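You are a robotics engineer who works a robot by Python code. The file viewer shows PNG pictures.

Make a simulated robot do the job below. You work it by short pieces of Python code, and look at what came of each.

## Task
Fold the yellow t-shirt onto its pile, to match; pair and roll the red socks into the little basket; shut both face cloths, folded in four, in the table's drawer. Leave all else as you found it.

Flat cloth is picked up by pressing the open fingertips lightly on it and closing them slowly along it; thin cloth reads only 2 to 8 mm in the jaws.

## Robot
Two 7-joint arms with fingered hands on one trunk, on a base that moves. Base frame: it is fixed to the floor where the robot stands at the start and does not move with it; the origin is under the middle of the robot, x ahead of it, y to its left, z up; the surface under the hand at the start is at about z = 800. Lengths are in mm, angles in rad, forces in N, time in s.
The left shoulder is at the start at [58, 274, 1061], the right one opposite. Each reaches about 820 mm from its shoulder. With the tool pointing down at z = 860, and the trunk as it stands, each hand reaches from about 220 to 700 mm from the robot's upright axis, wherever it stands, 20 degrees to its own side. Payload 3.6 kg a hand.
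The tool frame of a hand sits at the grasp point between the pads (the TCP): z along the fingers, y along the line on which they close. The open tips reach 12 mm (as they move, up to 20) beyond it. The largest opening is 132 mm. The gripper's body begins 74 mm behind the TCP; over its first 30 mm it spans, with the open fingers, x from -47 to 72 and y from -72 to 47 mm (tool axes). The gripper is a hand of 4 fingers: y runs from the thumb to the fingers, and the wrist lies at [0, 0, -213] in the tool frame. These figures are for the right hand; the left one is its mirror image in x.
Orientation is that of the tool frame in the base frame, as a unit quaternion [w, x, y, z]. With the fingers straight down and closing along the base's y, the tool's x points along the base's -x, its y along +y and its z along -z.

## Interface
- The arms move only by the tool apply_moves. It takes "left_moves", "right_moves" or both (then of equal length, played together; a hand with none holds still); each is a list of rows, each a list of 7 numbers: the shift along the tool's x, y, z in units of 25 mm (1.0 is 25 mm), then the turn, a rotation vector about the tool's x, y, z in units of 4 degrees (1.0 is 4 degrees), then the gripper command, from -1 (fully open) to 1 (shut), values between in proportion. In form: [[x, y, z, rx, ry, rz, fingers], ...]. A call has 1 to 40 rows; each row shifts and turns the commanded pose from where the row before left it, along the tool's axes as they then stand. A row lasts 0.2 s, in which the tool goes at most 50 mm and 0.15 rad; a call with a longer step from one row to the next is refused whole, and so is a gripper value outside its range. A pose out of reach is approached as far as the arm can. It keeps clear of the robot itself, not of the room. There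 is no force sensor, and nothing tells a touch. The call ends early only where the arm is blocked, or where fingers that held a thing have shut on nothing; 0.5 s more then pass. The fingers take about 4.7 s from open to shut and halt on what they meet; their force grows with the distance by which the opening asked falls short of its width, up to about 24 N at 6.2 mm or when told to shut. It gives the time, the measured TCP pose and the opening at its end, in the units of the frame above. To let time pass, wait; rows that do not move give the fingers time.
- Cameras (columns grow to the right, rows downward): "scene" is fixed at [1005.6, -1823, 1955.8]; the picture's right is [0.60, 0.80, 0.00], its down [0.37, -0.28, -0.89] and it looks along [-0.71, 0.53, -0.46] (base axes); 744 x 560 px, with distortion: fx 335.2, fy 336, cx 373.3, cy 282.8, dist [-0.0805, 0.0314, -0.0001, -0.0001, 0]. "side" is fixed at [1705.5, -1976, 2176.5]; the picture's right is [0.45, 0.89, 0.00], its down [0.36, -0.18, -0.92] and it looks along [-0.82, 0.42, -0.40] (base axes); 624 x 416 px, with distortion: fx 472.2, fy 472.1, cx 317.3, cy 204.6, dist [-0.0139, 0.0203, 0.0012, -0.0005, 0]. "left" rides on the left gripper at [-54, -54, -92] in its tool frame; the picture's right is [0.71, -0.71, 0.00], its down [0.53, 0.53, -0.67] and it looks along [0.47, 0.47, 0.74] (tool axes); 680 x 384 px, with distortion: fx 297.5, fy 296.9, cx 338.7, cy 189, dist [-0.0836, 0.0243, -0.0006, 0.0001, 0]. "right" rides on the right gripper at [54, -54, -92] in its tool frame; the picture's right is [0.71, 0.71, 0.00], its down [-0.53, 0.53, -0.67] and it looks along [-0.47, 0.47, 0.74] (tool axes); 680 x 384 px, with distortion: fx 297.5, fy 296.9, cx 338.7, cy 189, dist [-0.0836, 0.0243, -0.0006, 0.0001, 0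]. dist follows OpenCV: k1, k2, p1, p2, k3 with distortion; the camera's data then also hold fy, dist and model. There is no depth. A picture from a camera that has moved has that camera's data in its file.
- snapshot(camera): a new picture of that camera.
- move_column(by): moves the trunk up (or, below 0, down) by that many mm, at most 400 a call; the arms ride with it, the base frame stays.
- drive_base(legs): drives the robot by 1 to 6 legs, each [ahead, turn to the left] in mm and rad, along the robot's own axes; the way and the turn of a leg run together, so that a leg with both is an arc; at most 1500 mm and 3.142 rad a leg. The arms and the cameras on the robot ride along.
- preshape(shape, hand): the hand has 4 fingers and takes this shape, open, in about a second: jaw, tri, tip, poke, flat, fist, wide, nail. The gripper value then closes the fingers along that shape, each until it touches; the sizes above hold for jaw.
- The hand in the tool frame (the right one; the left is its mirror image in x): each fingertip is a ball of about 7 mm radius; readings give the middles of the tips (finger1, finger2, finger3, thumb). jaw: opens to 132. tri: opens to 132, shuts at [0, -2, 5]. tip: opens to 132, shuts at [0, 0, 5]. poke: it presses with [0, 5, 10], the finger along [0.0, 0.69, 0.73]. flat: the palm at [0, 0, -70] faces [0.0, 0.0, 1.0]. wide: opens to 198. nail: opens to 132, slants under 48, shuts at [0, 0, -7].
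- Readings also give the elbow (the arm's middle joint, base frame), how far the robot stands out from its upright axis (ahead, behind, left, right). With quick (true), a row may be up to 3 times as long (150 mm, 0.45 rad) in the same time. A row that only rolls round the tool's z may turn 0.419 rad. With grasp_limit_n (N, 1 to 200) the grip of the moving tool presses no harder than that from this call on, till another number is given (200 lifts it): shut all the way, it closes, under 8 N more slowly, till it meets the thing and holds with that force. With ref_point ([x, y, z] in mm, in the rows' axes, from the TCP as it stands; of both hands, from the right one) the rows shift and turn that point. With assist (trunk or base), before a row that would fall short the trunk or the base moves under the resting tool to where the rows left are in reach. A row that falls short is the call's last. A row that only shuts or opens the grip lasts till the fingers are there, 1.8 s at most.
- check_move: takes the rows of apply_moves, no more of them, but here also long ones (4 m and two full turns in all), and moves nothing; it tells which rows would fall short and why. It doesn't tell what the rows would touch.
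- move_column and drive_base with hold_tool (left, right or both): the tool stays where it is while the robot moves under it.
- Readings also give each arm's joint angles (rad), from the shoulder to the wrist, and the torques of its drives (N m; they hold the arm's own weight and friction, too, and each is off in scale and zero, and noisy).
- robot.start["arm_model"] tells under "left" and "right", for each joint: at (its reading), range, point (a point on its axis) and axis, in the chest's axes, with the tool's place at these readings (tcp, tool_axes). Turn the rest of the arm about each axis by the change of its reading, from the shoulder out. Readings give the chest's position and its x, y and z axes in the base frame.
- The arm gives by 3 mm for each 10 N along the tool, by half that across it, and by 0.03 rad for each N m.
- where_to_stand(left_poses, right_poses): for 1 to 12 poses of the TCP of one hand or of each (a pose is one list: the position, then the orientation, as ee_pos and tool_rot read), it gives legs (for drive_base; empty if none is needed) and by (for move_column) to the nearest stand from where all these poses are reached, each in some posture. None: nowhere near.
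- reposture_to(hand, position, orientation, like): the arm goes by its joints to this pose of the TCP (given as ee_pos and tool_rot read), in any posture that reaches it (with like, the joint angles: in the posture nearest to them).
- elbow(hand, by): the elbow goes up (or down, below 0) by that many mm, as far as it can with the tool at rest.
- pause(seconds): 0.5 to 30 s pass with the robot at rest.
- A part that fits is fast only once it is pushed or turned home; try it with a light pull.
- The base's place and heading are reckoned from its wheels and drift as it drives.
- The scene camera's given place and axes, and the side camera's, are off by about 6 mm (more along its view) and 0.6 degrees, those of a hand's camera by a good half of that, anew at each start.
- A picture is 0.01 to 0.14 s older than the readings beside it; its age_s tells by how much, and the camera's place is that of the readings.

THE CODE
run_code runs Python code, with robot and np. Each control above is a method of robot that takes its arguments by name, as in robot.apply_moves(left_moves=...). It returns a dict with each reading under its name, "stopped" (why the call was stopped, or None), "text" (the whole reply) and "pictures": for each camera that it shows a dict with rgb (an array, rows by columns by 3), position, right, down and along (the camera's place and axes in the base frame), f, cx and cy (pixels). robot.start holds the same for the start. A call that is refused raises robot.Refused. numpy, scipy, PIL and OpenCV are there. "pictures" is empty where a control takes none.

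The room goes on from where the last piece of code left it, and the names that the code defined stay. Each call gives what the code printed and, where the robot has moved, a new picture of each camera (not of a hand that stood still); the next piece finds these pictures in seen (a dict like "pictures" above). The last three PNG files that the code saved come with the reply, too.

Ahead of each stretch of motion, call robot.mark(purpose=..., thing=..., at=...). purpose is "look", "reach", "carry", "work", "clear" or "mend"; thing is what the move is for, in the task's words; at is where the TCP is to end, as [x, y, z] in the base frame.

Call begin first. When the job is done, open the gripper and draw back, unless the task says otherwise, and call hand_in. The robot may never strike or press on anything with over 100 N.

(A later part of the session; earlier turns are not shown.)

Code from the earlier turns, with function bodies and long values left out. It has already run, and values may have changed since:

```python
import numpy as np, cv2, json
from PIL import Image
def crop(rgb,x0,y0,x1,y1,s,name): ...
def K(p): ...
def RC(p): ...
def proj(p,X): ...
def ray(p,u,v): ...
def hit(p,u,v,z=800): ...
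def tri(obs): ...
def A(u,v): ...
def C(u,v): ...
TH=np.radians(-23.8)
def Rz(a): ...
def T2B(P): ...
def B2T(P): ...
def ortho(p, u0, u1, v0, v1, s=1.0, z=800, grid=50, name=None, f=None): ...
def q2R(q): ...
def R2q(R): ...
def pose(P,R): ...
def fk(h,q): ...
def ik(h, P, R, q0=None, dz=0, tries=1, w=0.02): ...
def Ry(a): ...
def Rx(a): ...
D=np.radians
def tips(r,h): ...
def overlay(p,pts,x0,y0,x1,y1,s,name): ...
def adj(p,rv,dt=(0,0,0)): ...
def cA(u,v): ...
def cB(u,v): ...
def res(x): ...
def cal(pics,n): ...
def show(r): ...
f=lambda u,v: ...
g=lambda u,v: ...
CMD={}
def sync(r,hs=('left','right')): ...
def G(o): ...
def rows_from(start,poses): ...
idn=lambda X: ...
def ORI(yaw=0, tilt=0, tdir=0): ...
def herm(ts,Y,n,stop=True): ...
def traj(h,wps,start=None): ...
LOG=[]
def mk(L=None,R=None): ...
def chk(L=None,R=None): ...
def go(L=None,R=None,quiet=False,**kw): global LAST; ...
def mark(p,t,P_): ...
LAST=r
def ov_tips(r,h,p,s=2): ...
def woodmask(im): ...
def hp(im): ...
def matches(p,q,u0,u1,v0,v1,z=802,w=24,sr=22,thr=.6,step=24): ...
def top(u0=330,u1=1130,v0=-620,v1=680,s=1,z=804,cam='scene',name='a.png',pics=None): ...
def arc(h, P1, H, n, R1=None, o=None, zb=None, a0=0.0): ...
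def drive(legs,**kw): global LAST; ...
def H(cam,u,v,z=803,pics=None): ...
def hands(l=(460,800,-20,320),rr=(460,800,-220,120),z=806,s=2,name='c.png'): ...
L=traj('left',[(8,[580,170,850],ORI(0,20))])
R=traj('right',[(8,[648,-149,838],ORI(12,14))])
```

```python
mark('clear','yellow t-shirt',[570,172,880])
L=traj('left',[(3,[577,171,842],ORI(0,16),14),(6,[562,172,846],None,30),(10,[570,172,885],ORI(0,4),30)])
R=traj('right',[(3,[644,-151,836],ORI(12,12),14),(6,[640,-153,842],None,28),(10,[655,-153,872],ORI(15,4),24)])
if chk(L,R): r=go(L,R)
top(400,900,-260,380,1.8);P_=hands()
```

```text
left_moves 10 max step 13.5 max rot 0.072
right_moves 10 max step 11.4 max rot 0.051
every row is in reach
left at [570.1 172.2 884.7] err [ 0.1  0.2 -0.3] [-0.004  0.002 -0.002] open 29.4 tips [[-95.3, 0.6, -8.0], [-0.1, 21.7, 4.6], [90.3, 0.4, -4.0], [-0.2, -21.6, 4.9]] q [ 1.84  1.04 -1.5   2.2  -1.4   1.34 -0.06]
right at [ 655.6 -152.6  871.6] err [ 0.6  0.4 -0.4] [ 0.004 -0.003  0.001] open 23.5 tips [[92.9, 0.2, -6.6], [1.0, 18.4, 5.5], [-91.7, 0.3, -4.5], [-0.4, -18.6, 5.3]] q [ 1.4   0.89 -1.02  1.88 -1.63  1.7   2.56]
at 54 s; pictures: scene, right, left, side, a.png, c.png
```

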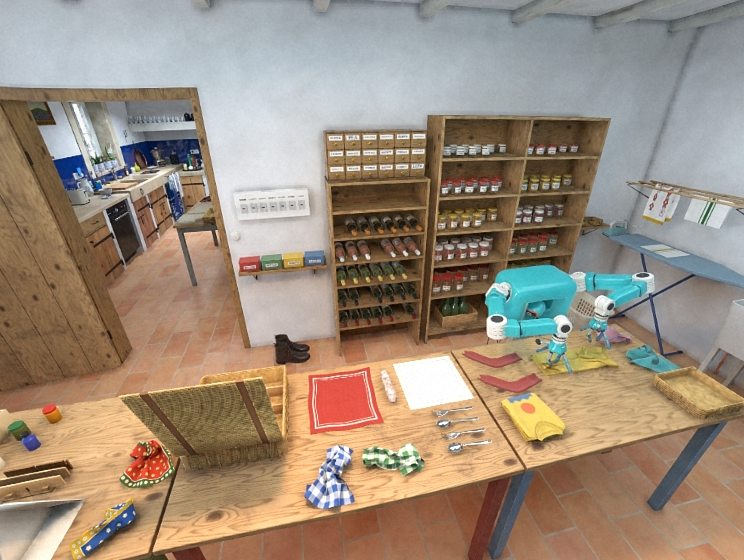

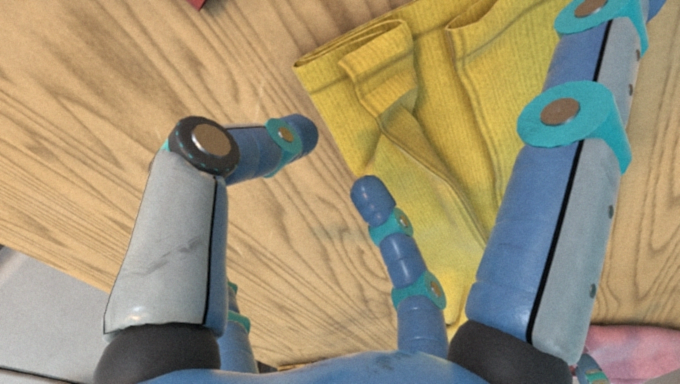

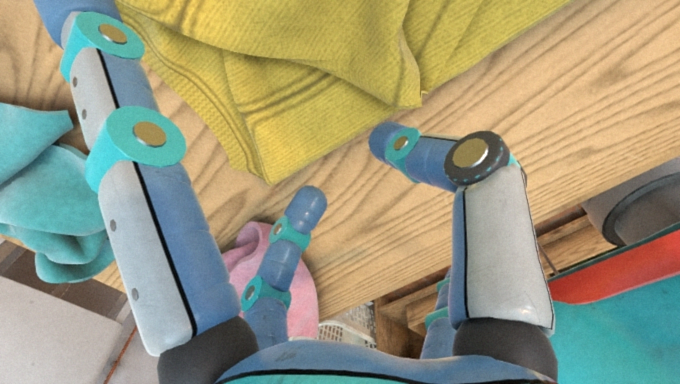

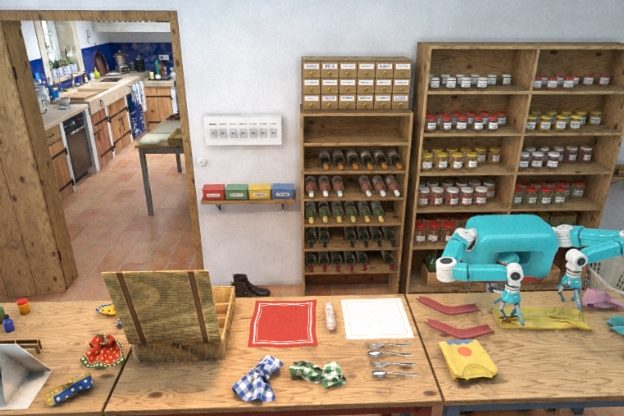

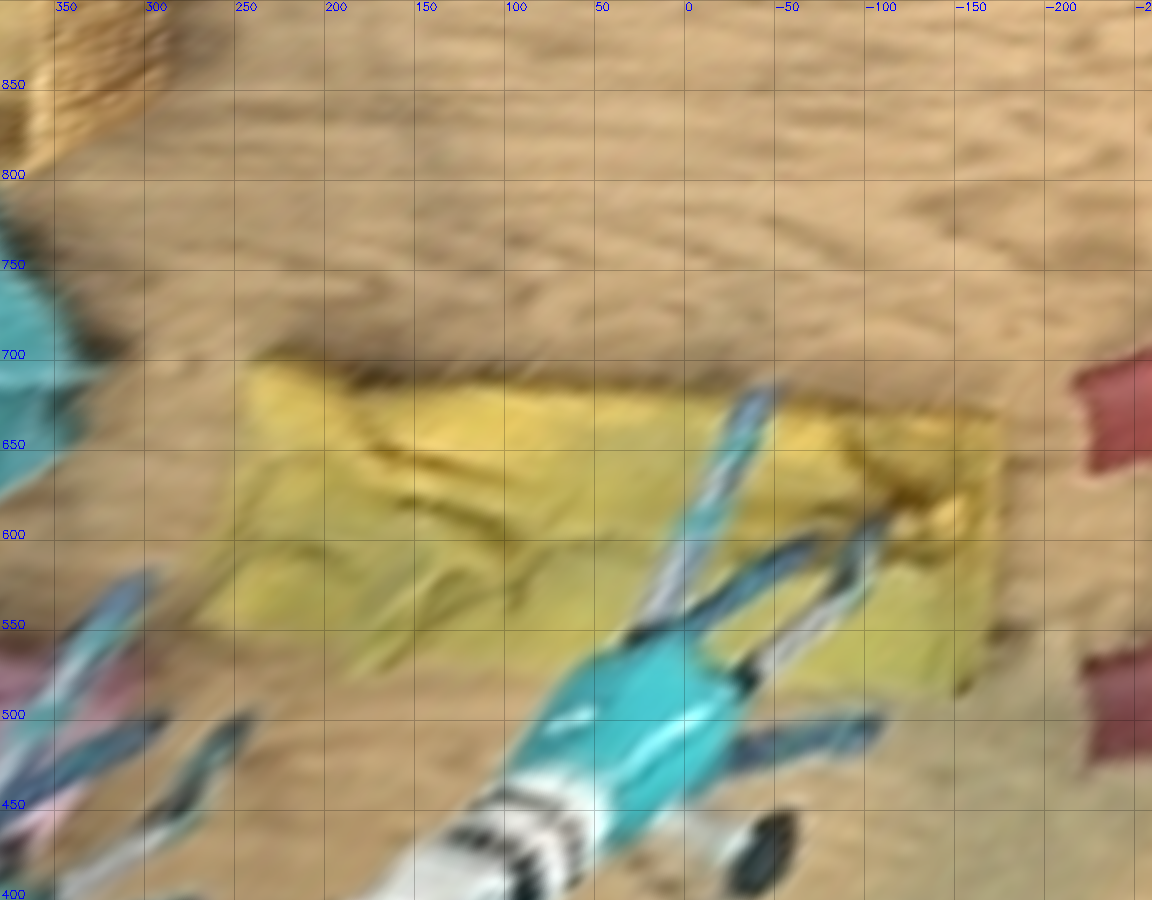

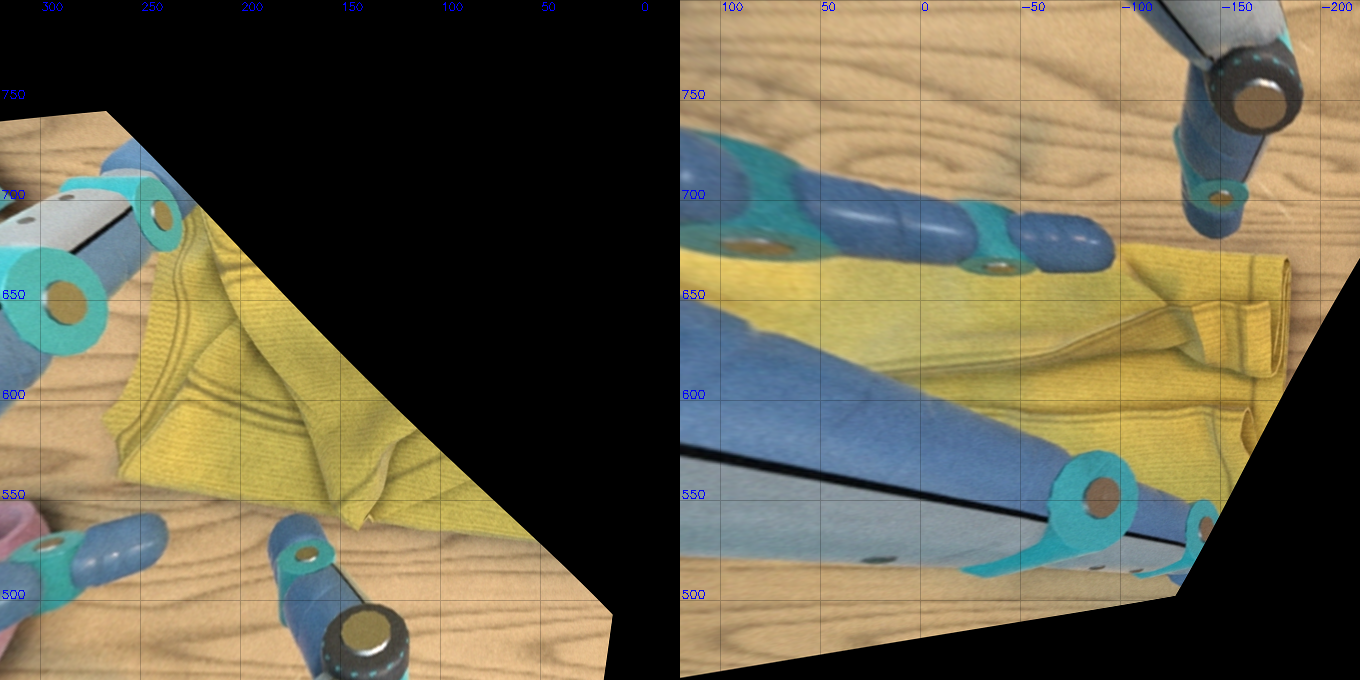

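```python
S8=dict(seen)
AX=D(6.3);av=np.array([np.sin(AX),np.cos(AX),0]);nv=np.array([np.cos(AX),-np.sin(AX),0])
OL=ORI(83.7,6,180-6.3);OR_=ORI(83.7,6,-6.3)
L=traj('left',[(6,[610,185,905],ORI(25,2),34),(16,[702,210,885],OL,36),(34,[702,210,862],OL,36)])
R=traj('right',[(3,[668,-160,845],ORI(15,0),14),(5,[666,-160,822]),(12,[590,-157,821],ORI(20,0)),(15,[575,-125,870],ORI(30,0),20),(24,[570,100,895],ORI(65,3),36),(34,[577,240,862],OR_,36)])
chk(L,R)
```

```text
left_moves 34 max step 12.9 max rot 0.139
right_moves 34 max step 29.6 max rot 0.077
right hand would fall short: row 28, 29, 30, 31, 32, 33 (row 28: the arm would meet the robot's body; short by 13.0 mm and 0.035 rad; no clear posture reaches the last pose from here; with assist the robot looks for a place from which the rows are in reach)
at 54 s; pictures: scene, side
```

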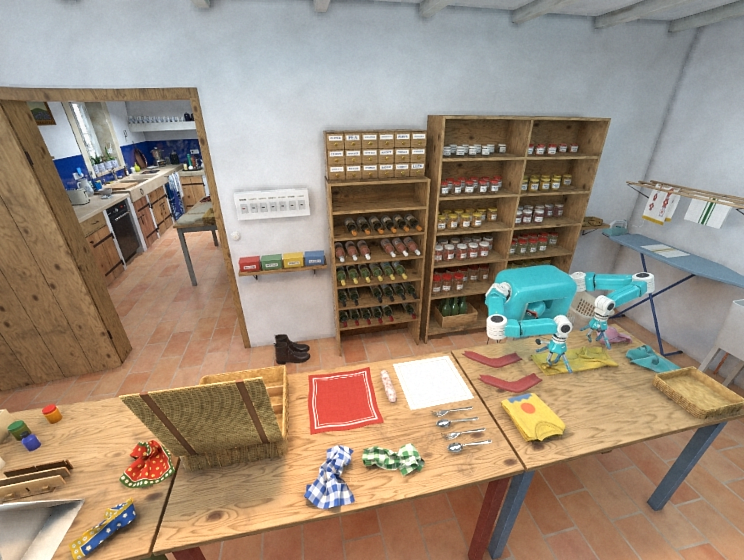

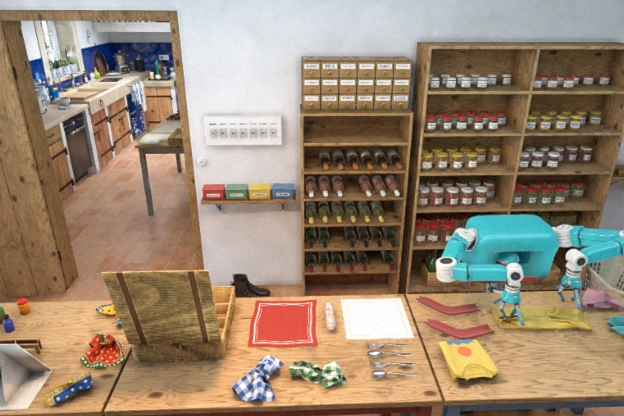

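```python
def base(r=None):
    r=r or LAST;x,y,a=r['robot x, y, heading'];return B2T([x,y,0]),a-TH
def asif(tr,bp,ba,dz=0):
    b0,a0=base();Rm=Rz(a0-D(ba))
    return [(b0+Rm@(np.array(p,float)-np.array([bp[0],bp[1],dz])),Rm@R_,o) for p,R_,o in tr]
def test(L,R,bp,ba,dz=0):
    a=mk(asif(L,bp,ba,dz) if L else None,asif(R,bp,ba,dz) if R else None)
    t=robot.check_move(**a)['text'];return ' | '.join(l[:230] for l in t.split('\n') if 'fingertips at' not in l)
for ba in (8,12,16,20):
    print('start',ba,test([([702,210,880],OL,36),([702,210,815],OL,36),([695,130,960],OL,36)],[([520,0,880],OR_,36),([577,240,815],OR_,36),([568,150,960],OR_,36)],(194,18+ba*.7),ba))
for ba in (0,-5,-10,-15):
    print('end',ba,test([([690,30,990],OL,36),([680,-60,960],OL,36),([658,-175,840],OL,36)],[([555,45,990],OR_,36),([545,-50,960],OR_,36),([533,-160,840],OR_,36)],(194,18+ba*.7),ba))
```

```text
start 8 right hand would fall short: row 2 (row 2: the arm would meet the robot's body; short by 22.0 mm and 0.0 rad; another posture of the arm reaches the last pose; with assist the robot looks for a place from which the rows are in rea
start 12 every row is in reach
start 16 every row is in reach
start 20 left hand would fall short: row 3 (row 3: the arm would meet the other arm; short by 157.0 mm and 0.0 rad; no clear posture reaches the last pose from here; it does with the base 100.0 mm ahead and 0.0 to the left; it does with th | right hand would fall short: row 2, 3 (row 2: the arm would meet the other arm; short by 13.0 mm and 0.0 rad; another posture of the arm reaches the last pose; with assist the robot looks for a place from which the rows are in rea
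end 0 left hand would fall short: row 2, 3 (row 2: the arm would meet the robot's body; short by 16.0 mm and 0.0 rad; no clear posture reaches the last pose from here; with assist the robot looks for a place from which the rows are in r
end -5 left hand would fall short: row 3 (row 3: the arm would meet the robot's body; short by 84.0 mm and 0.0 rad; no clear posture reaches the last pose from here; it does with the base 200.0 mm ahead and 0.0 to the left and the trunk 
end -10 left hand would fall short: row 3 (row 3: the arm would meet the robot's body; short by 31.0 mm and 0.0 rad; the last pose is in reach with the trunk moved by -250.0 mm; with assist the robot looks for a place from which the rows 
end -15 every row is in reach
at 54 s; pictures: scene, side
```

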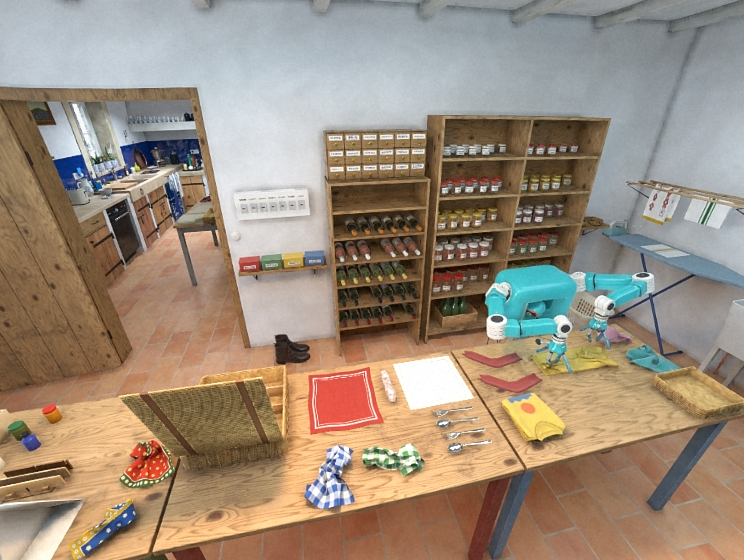

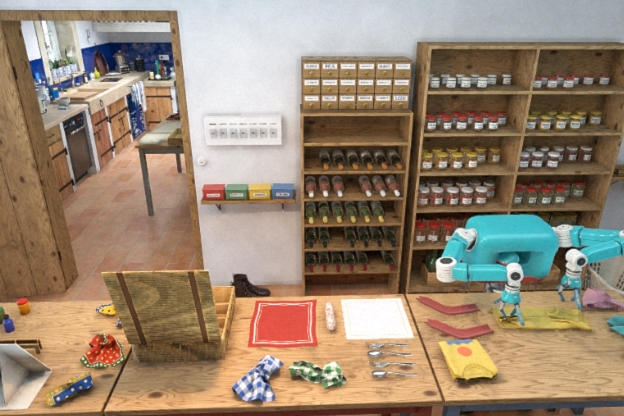

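```python
mark('work','yellow t-shirt',[588,-157,821])
R=traj('right',[(3,[668,-160,845],ORI(15,0),14),(5,[666,-160,822]),(12,[590,-157,821],ORI(20,0)),(14,[584,-155,835],ORI(24,0))])
if chk(None,R): r=go(None,R)
P_=robot.snapshot(camera='right')['pictures']['right'];Image.fromarray(P_['rgb']).save('b.png')
mark('reach','yellow t-shirt',[577,240,815])
def column(by,**kw):
    global LAST
    r=robot.move_column(by=by,**kw);LAST=r;LOG.append(r);show(r);print(r['chest position'],r['chest axes'][0]);sync(r);return r
r=column(50)
```

```text
right_moves 14 max step 14.8 max rot 0.04
every row is in reach
right at [ 584.4 -155.3  834.8] err [ 0.4 -0.3 -0.2] [-0.001 -0.003  0.001] open 14.0 tips [[91.6, 0.5, -5.9], [0.1, 12.9, 5.0], [-96.7, 1.0, -8.8], [0.3, -13.5, 3.9]] q [ 1.3   0.93 -1.04  2.12 -1.62  1.68  2.58]
t 58.3 stopped None base [184.2, -61.6, -0.414] T [193.4  18. ]
left [570.9 172.6 933.5] z [ 0.07 -0.   -1.  ] y [-0.  1. -0.] open 29.4 tip q [1.499, 0.958, -1.147, 2.169, -1.51, 1.609, -0.04] elb [ 515.  459. 1132.]
right [ 584.6 -154.6  883.8] z [ 0.  0. -1.] y [-0.41  0.91  0.  ] open 14.0 tip q [1.222, 0.887, -0.986, 2.087, -1.655, 1.738, 2.555] elb [ 507. -430. 1053.]
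[198.8, -67.8, 1085.5] [0.9127, -0.4047, -0.0568]
at 58 s; pictures: scene, right, left, side, b.png
```

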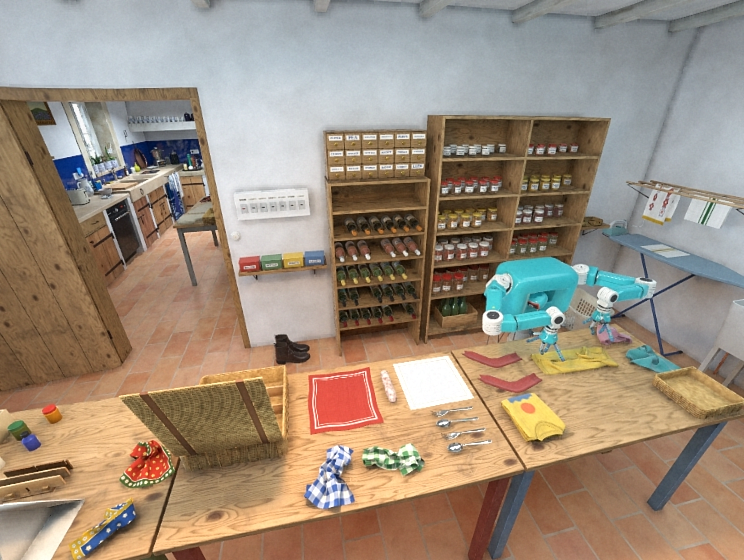

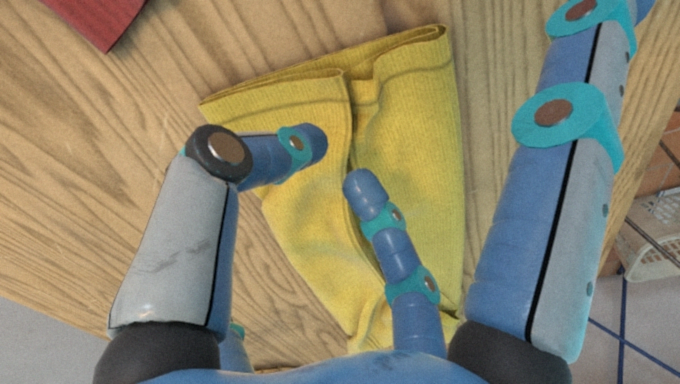

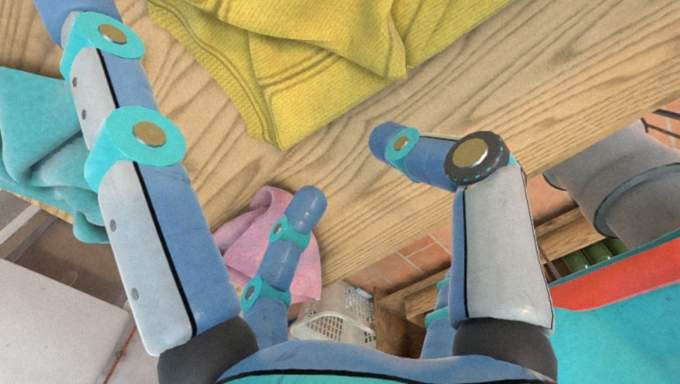

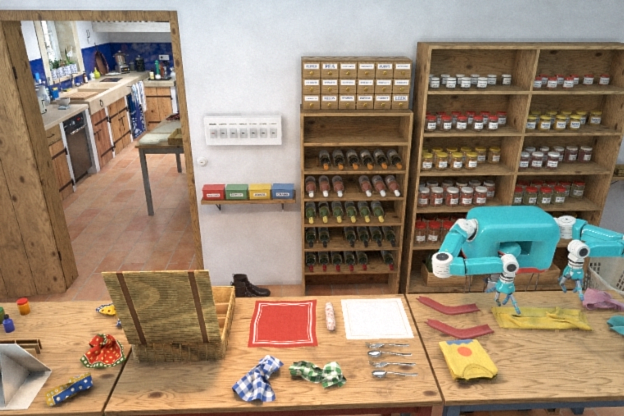

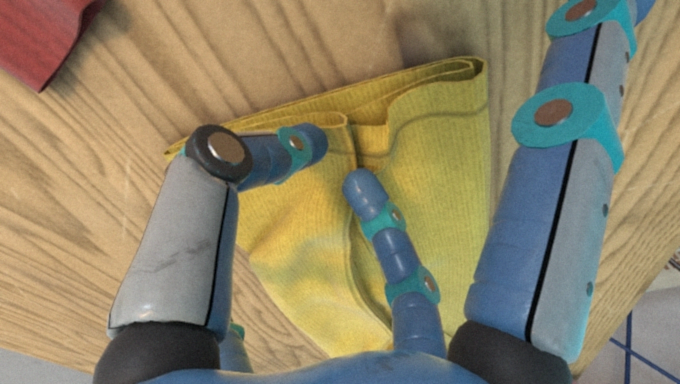

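```python
print('hem corners',H('right',200,103,806),H('right',445,26,806))
r=drive([[0,D(14)]])
L=traj('left',[(7,[650,245,915],ORI(45,3,170),34),(15,[702,210,865],OL,36)])
R=traj('right',[(7,[575,80,900],ORI(60,3),30),(15,[577,240,865],OR_,36)])
if chk(L,R): r=go(L,R)
P_=hands((500,800,100,340),(500,800,100,340),z=808,s=2.5)
```

```text
hem corners [ 667.5 -182.   806. ] [ 519.4 -171.4  806. ]
t 60.1 stopped None base [182.8, -77.1, -0.167] T [198.4   3.2]
left [520.3 248.5 933.9] z [ 0.07  0.01 -1.  ] y [-0.25  0.97 -0.  ] open 29.4 tip q [1.501, 0.962, -1.147, 2.171, -1.508, 1.609, -0.04] elb [ 396.  512. 1132.]
right [615.6 -65.6 884.6] z [ 0.  0. -1.] y [-0.62  0.78 -0.  ] open 14.0 tip q [1.222, 0.888, -0.984, 2.087, -1.653, 1.737, 2.548] elb [ 608. -352. 1054.]
left_moves 15 max step 25.4 max rot 0.112
right_moves 15 max step 28.9 max rot 0.072
every row is in reach
left at [668.7 249.4 896.1] err [-33.3  39.4  31.1] [-0.021  0.007 -0.486] open 34.4 tips [[-95.3, 0.6, -8.0], [-0.4, 23.4, 4.5], [94.0, 0.2, -8.5], [0.3, -23.9, 4.9]] q [ 1.55  0.6  -1.27  1.31 -1.51  1.67  0.18]
right at [590.4 129.  886.9] err [  13.4 -111.    21.9] [ 0.004  0.015 -0.349] open 31.9 tips [[90.2, 0.2, -4.3], [1.1, 23.3, 5.1], [-96.7, 1.0, -8.8], [0.0, -22.2, 4.4]] q [ 1.53  0.3  -1.18  1.57 -1.73  1.72  2.25]
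STOPPED stopped in row 11 (right hand): the arm was blocked; the commanded pose is now the measured one
time: 62.7
left_ee_pos: [712.5, -41.7, 896.1]
left_tool_rot: [-0.025, -0.275, 0.96, 0.047]
left_opening: 34.4
left_shape: tip
left_fingertips: [[-95.3, 0.6, -8.0], [-0.4, 23.4, 4.5], [94.0, 0.2, -8.5], [0.3, -23.9, 4.9]]
left_joint angles: [1.553, 0.599, -1.267, 1.311, -1.511, 1.669, 0.176]
left_joint torques: [14.13, 5.17, 3.38, 1.25, 0.9, 2.09, -0.85]
left_elbow: [593.0, 199.0, 1108.9]
right_ee_pos: [592.3, -120.2, 886.9]
right_tool_rot: [0.015, -0.341, 0.939, -0.042]
right_opening: 31.9
right_shape: tip
right_fingertips: [[90.2, 0.2, -4.3], [1.1, 23.3, 5.1], [-96.7, 1.0, -8.8], [0.0, -22.2, 4.4]]
right_joint angles: [1.534, 0.298, -1.18, 1.573, -1.731, 1.717, 2.253]
right_joint torques: [12.14, 9.72, 4.31, -3.29, -1.85, 1.21, 0.67]
right_elbow: [499.0, -381.8, 1077.0]
left joints allow a turn about the tool's z of: [3.142, -2.793]
right joints allow a turn about the tool's z of: [0.873, -5.236]
trunk travel left (down, up): [-362.0, 313.0]
robot x, y, heading: [182.8, -77.1, -0.167]
stands out: [630.0, 260.0, 400.0, 350.0]
chest position: [194.1, -76.7, 1085.4]
chest axes: [[0.9845, -0.1663, -0.0562], [0.1666, 0.986, 0.0009], [0.0553, -0.0103, 0.9984]]
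stopped in row 11 (right hand): the arm was blocked; the commanded pose is now the measured one
at 63 s; pictures: scene, right, left, side, c.png
```

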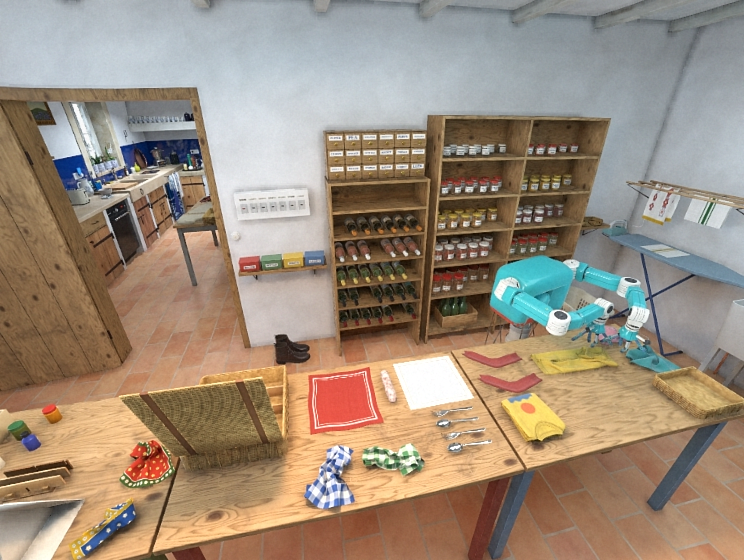

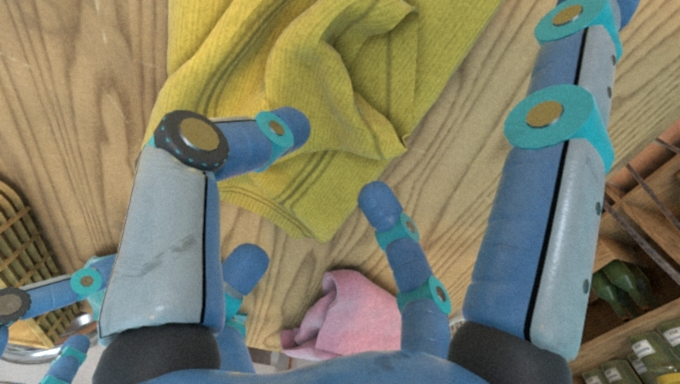

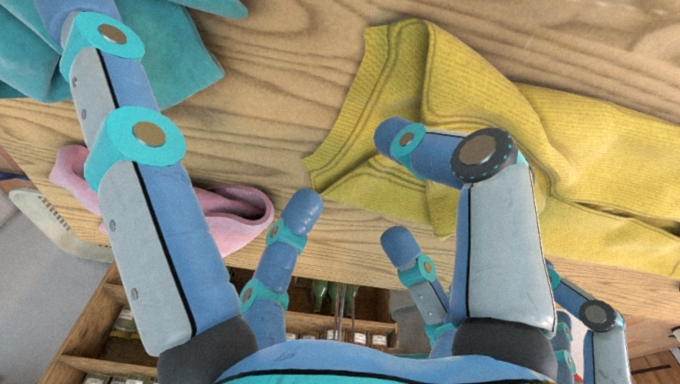

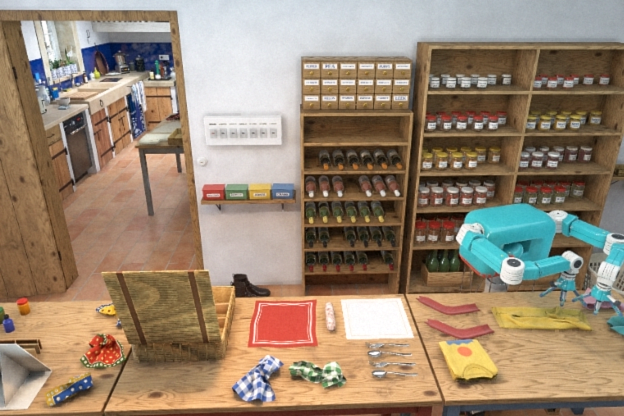

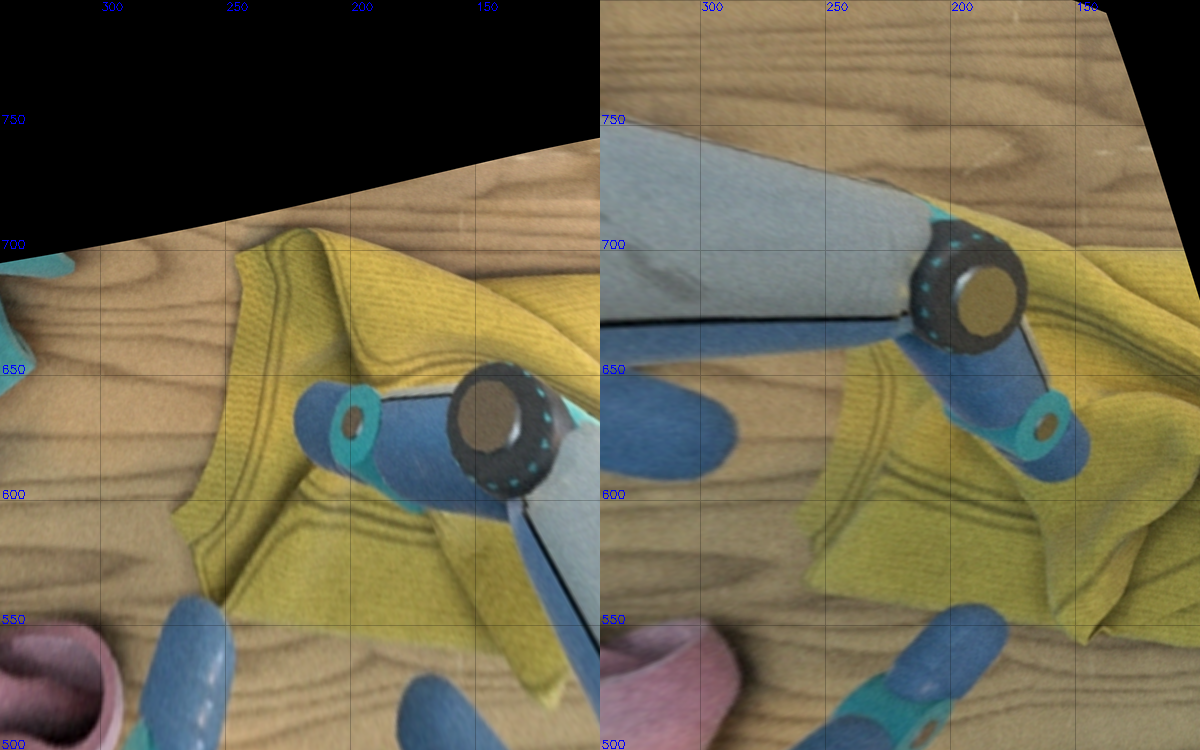

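```python
sync(r)
SHAPE={'left':'tip','right':'tip'}
def caps(h,P_,R_,o,shape=None):
    shape=shape or SHAPE[h];m=1 if h=='right' else -1;c=[]
    rt=o/2+7
    def fing(d,rt,spare=False):
        if spare: pts=[(32,-82),(70,-45),(96,-8)]
        else: pts=[(32,-82),(42+0.35*(rt-7),-38),(rt+12*(1-rt/73),-8),(rt,5)]
        return [np.array([d[0]*a,d[1]*a,b]) for a,b in pts]
    for d in ((1,0),(-1,0),(0,1),(0,-1)):
        f=fing(d,rt,shape=='tip' and d[1]==0)
        for i in range(len(f)-1):c.append((f[i],f[i+1],11 if i==0 else 9))
    c.append((np.array([0,0,-105.]),np.array([0,0,-213.]),48))
    c.append((np.array([m*25,-25,-115.]),np.array([m*58,-58,-97.]),20))
    return [(P_+R_@a,P_+R_@b,rr) for a,b,rr in c]
def samp(c):
    return np.vstack([a+(b-a)*np.linspace(0,1,8)[:,None] for a,b,_ in c]),np.repeat([x[2] for x in c],8)
def gap(l,r_):
    a,ra=samp(caps('left',*l));b,rb=samp(caps('right',*r_))
    return (np.linalg.norm(a[:,None]-b[None],axis=2)-ra[:,None]-rb[None]).min()
def gaps(L,R):
    L=L or [tuple(CMD['left'])];R=R or [tuple(CMD['right'])];n=max(len(L),len(R))
    return np.array([gap(L[min(i,len(L)-1)],R[min(i,len(R)-1)]) for i in range(n)]).round()
_chk=chk
def chk(L=None,R=None,ming=8):
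    g=gaps(L,R);print('gaps',g.astype(int).tolist() if g.min()<60 else g.min());ok=_chk(L,R);return ok and g.min()>=ming
print(gap(CMD['left'],CMD['right']))
L=traj('left',[(5,[704,232,893],ORI(76,5,175),36),(15,[702,210,865],OL,36)])
R=traj('right',[(5,[565,135,887],ORI(80,5),36),(15,[577,240,865],OR_,36)])
chk(L,R)
```

```text
-5.4999539686780405
gaps [5, 30, 37, 50, 58, 59, 60, 61, 53, 38, 25, 19, 18, 19, 21]
left_moves 15 max step 11.4 max rot 0.099
right_moves 15 max step 15.6 max rot 0.082
every row is in reach
at 63 s; pictures: scene, side
```

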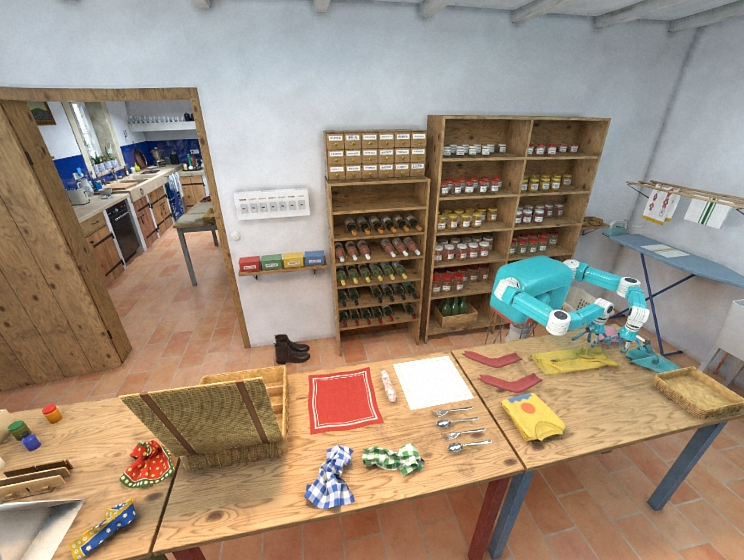

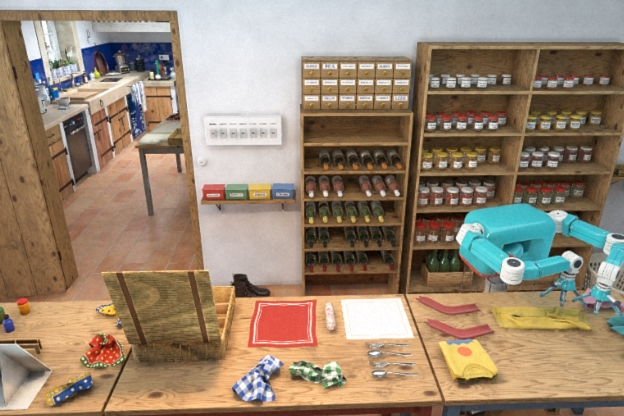

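```python
for yaw in (35,45,55,65,84):
    print(yaw,[round(gap((np.array([692,220,812.]),ORI(yaw,t,170),34),(np.array([579,240,812.]),ORI(yaw,t,-10),34))) for t in (0,2,4)],round(gap((np.array([692,220,812.]),ORI(yaw,8,170),0),(np.array([579,240,812.]),ORI(yaw,8,-10),0))))
```

```text
35 [14, 16, 18] 27
45 [19, 26, 29] 41
55 [19, 26, 30] 39
65 [11, 13, 15] 28
84 [-2, 1, 4] 21
at 63 s; pictures: none, as the robot has not moved
```

```python
mark('mend','yellow t-shirt',[579,240,850])
OL=ORI(52,2,170);OR_=ORI(52,2,-10)
L=traj('left',[(4,[698,232,890],ORI(56,3,170),34),(12,[692,220,850],OL,34)])
R=traj('right',[(4,[568,148,886],ORI(62,3),34),(12,[579,240,850],OR_,34)])
if chk(L,R,ming=0): r=go(L,R)
print(r['left_joint torques'],r['right_joint torques'])
P_=hands((500,800,100,340),(500,800,100,340),z=806,s=2.5)
```

```text
gaps [3, 21, 31, 32, 28, 23, 20, 21, 25, 28, 26, 26]
left_moves 12 max step 11.8 max rot 0.019
right_moves 12 max step 17.2 max rot 0.03
right hand would fall short: row 11 (row 11: the arm would meet the other arm; short by 10.0 mm and 0.017 rad; another posture of the arm reaches the last pose; with assist the robot looks for a place from which the rows are in reach)
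[14.13, 5.17, 3.38, 1.25, 0.9, 2.09, -0.85] [12.14, 9.72, 4.31, -3.29, -1.85, 1.21, 0.67]
at 63 s; pictures: scene, side, c.png
```

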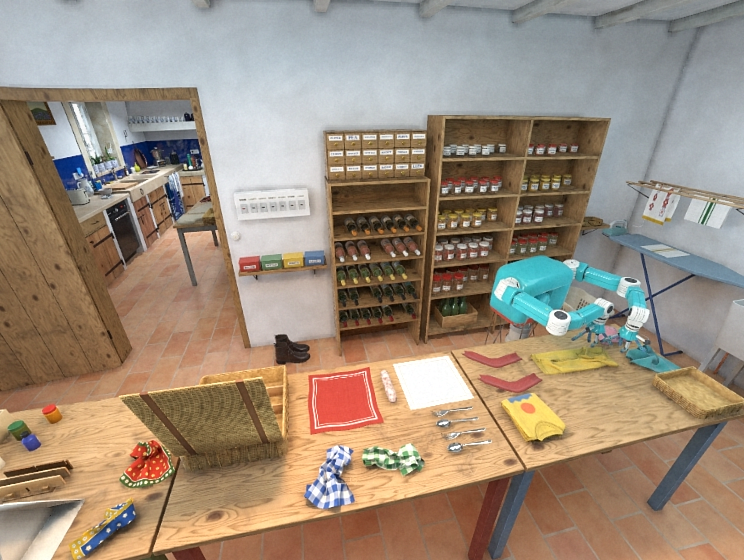

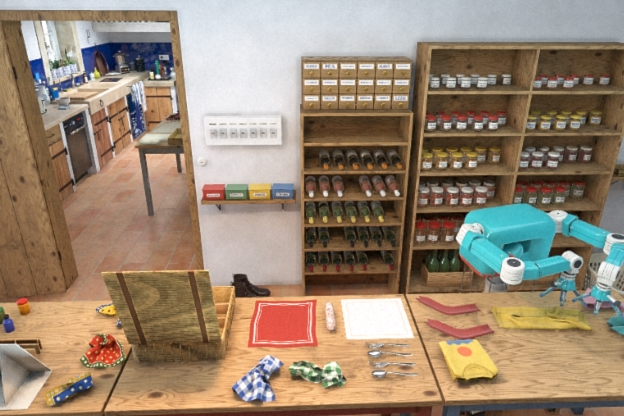

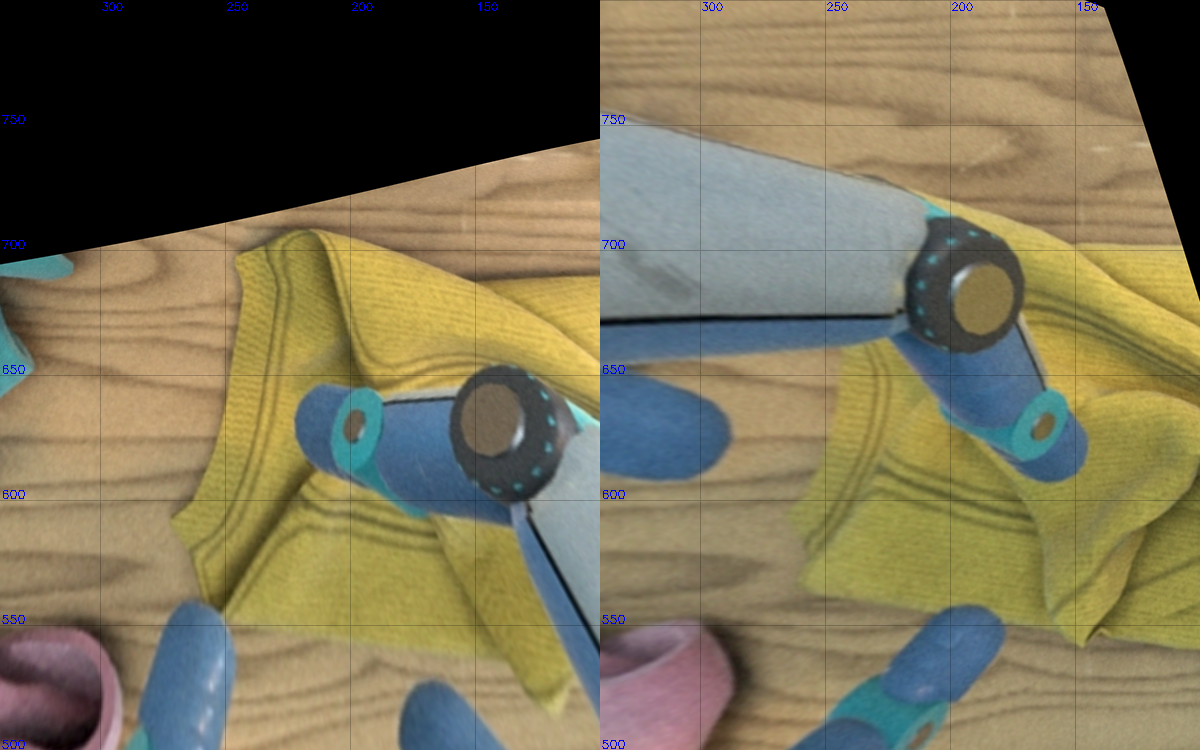

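```python
OL=ORI(52,5.8,203);OR_=ORI(52,5.8,23)
L=traj('left',[(4,[698,232,890],ORI(56,5,190),34),(12,[692,220,850],OL,34)])
R=traj('right',[(4,[568,148,886],ORI(62,4,10),34),(12,[579,240,850],OR_,34)])
if chk(L,R,ming=0): r=go(L,R)
print(r['left_joint torques'],r['right_joint torques'])
P_=hands((500,800,100,340),(500,800,100,340),z=806,s=2.5)
```

```text
gaps [3, 22, 31, 32, 27, 23, 21, 22, 27, 32, 36, 37]
left_moves 12 max step 11.8 max rot 0.019
right_moves 12 max step 17.2 max rot 0.031
every row is in reach
left at [687.6 222.  850.3] err [-4.4  2.   0.3] [-0.006  0.001 -0.006] open 34.4 tips [[-95.3, 0.6, -8.0], [-0.4, 23.4, 4.5], [96.4, -1.0, -10.2], [0.3, -23.9, 4.9]] q [ 1.49  0.5  -1.27  1.18 -1.53  1.56  0.05]
right at [585.3 237.7 849.8] err [ 6.3 -2.3 -0.2] [ 0.001  0.003 -0.009] open 35.3 tips [[90.2, 0.2, -4.3], [0.0, 24.2, 5.6], [-96.7, 1.0, -8.8], [-0.3, -23.1, 4.7]] q [ 1.58 -0.02 -1.21  1.11 -1.83  1.56  2.33]
[15.48, 4.12, 5.01, 0.3, 0.02, -0.08, -0.02] [12.33, 4.07, 4.45, 0.35, -0.14, 0.07, -0.08]
at 66 s; pictures: scene, right, left, side, c.png
```

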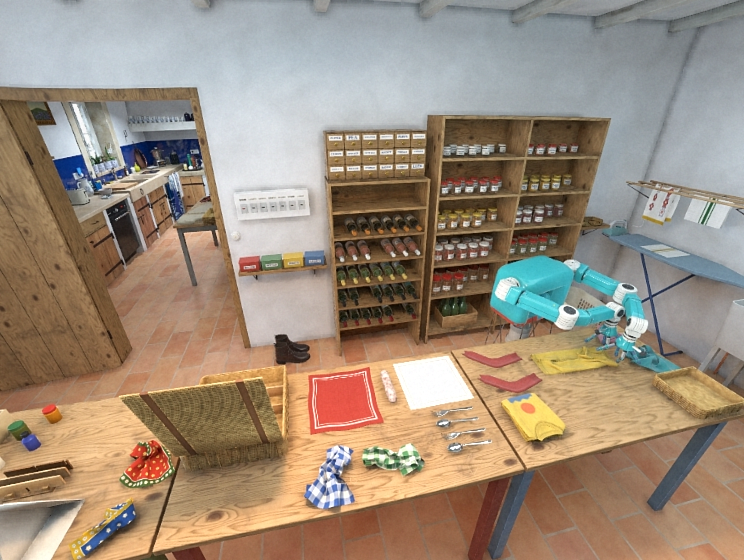

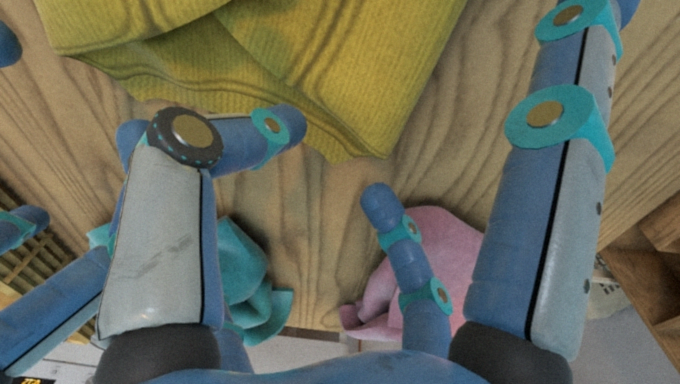

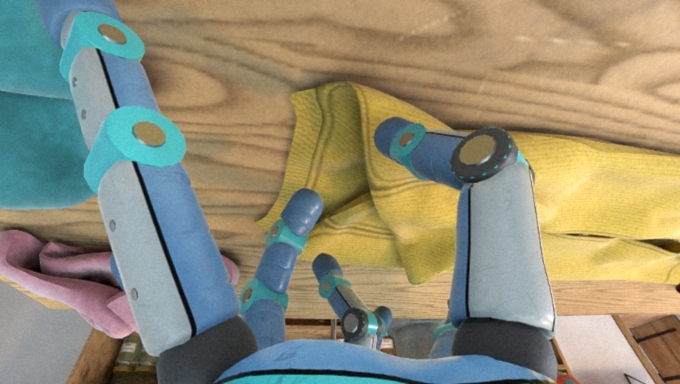

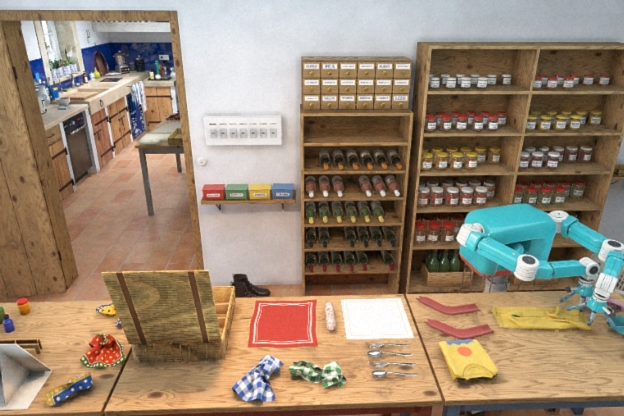

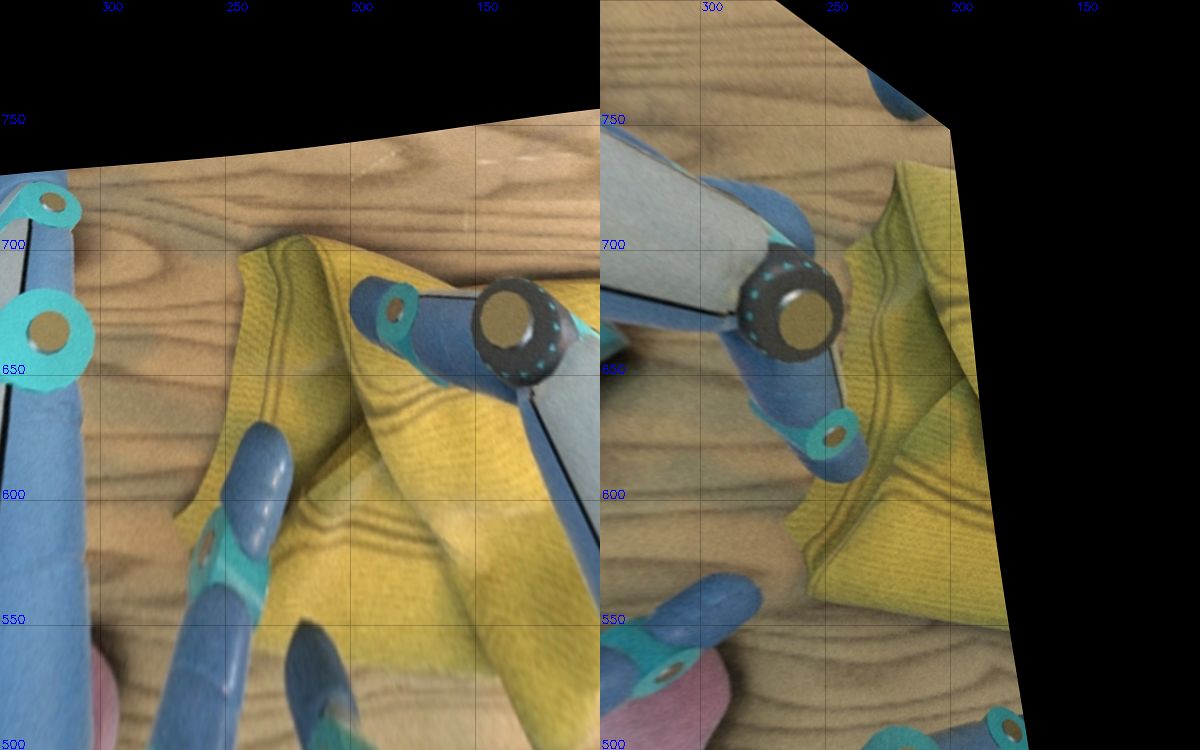

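```python
S9=dict(seen);sync(r)
X,e=tri([(seen['left'],352,83),(seen['right'],50,50)]);print('far fold corner',B2T(X),e)
mark('reach','yellow t-shirt',[580,234,812])
L=traj('left',[(3,[693,217,830],OL),(6,[693,217,811.5]),(7,None,None,34),(15,[693,217,811.5],None,0),(17,None,None,0)])
R=traj('right',[(3,[580,234,830],OR_),(6,[580,234,811.5]),(7,None,None,34),(15,[580,234,811.5],None,0),(17,None,None,0)])
if chk(L,R): r=go(L,R,grasp_limit_n=10)
```

```text
far fold corner [716.23875429 215.54862897 823.7258028 ] [np.float64(3.865995476924731), np.float64(3.865995476924741)]
gaps [29, 33, 35, 35, 35, 35, 35, 36, 37, 37, 37, 37, 37, 37, 37, 37, 37]
left_moves 17 max step 9.1 max rot 0.004
right_moves 17 max step 8.7 max rot 0.005
every row is in reach
left at [693.2 217.1 812.2] err [0.2 0.1 0.7] [ 0.004 -0.002  0.007] open 11.8 tips [[-82.2, -0.2, 1.4], [-0.3, 6.6, 2.3], [76.3, 0.3, 4.1], [-0.1, -7.9, 3.2]] q [ 1.45  0.44 -1.31  1.1  -1.57  1.51  0.03]
right at [580.3 233.8 813.1] err [ 0.3 -0.2  1.6] [-0.001  0.004  0.001] open 12.6 tips [[81.7, -0.6, 0.5], [-0.4, 5.7, 1.7], [-75.1, -0.5, 3.8], [0.4, -8.1, 3.5]] q [ 1.52 -0.03 -1.26  1.12 -1.87  1.5   2.34]
at 71 s; pictures: scene, right, left, side
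```

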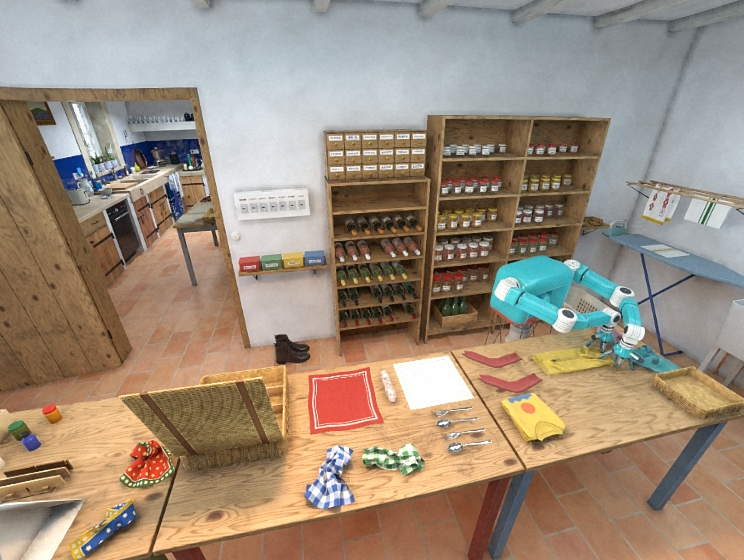

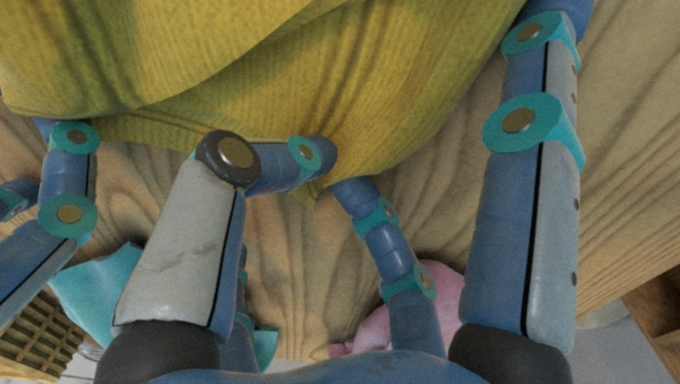

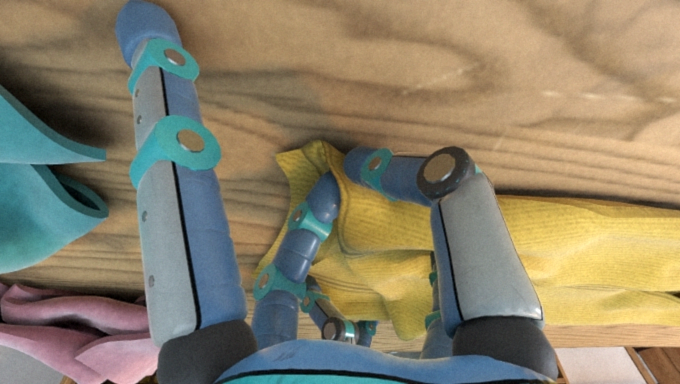

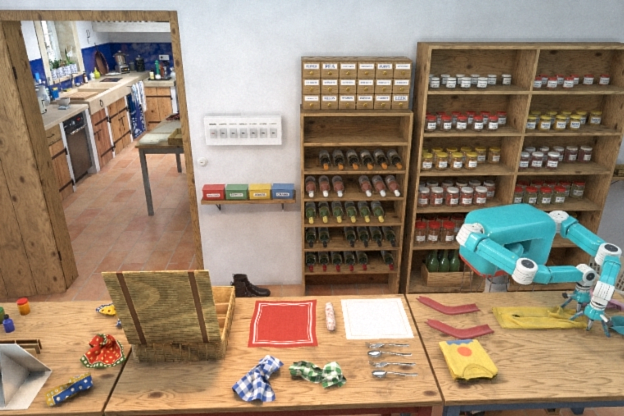

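```python
O0=np.array([593.5,-176.7,0]);AX=D(6.1);av=np.array([np.sin(AX),np.cos(AX),0]);nv=np.array([np.cos(AX),-np.sin(AX),0])
def SP(s,t,z): return O0+s*av+t*nv+[0,0,z]
L=traj('left',[(4,SP(396,57,850),ORI(54,8,195)),(12,SP(336,58,940),ORI(64,9,190))])
R=traj('right',[(4,SP(398,-57,850),ORI(54,8,15)),(12,SP(312,-55,940),ORI(64,9,10))])
chk(L,R)
b0,a0=base();c=b0+55*np.array([np.cos(a0),np.sin(a0),0])
for dA in (-26,-30):
    Rm=Rz(D(dA));e=[(c+Rm@(t[-1][0]-c),Rm@t[-1][1],0) for t in (L,R)];b1=c+Rm@(b0-c)
    print(dA,b1.round(),[(round((x[0]-O0)@av),round((x[0]-O0)@nv)) for x in e])
    for tl in (0,10):
        fl=Rx(D(tl))@ORI(52,9,190);fr=Rx(D(tl))@ORI(52,9,10)
        print(tl,test([L[-1][:3] and e[0],(SP(48,57,845),fl,0)],[e[1],(SP(48,-57,845),fr,0)],b1,np.degrees(a0)+dA))
```

```text
gaps [38, 41, 44, 45, 45, 45, 45, 45, 45, 46, 46, 46]
left_moves 12 max step 18.2 max rot 0.03
right_moves 12 max step 21.2 max rot 0.03
every row is in reach
-26 [198.  28.   0.] [(134, 95), (162, -18)]
0 every row is in reach
10 left hand would fall short: row 2 (row 2: the arm would meet the robot's body; short by 22.0 mm and 0.052 rad; no clear posture reaches the last pose from here; it does with the base 100.0 mm ahead and 0.0 to the left and the trun
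-30 [199.  32.   0.] [(103, 92), (138, -18)]
0 every row is in reach
10 every row is in reach
at 71 s; pictures: scene, side
```

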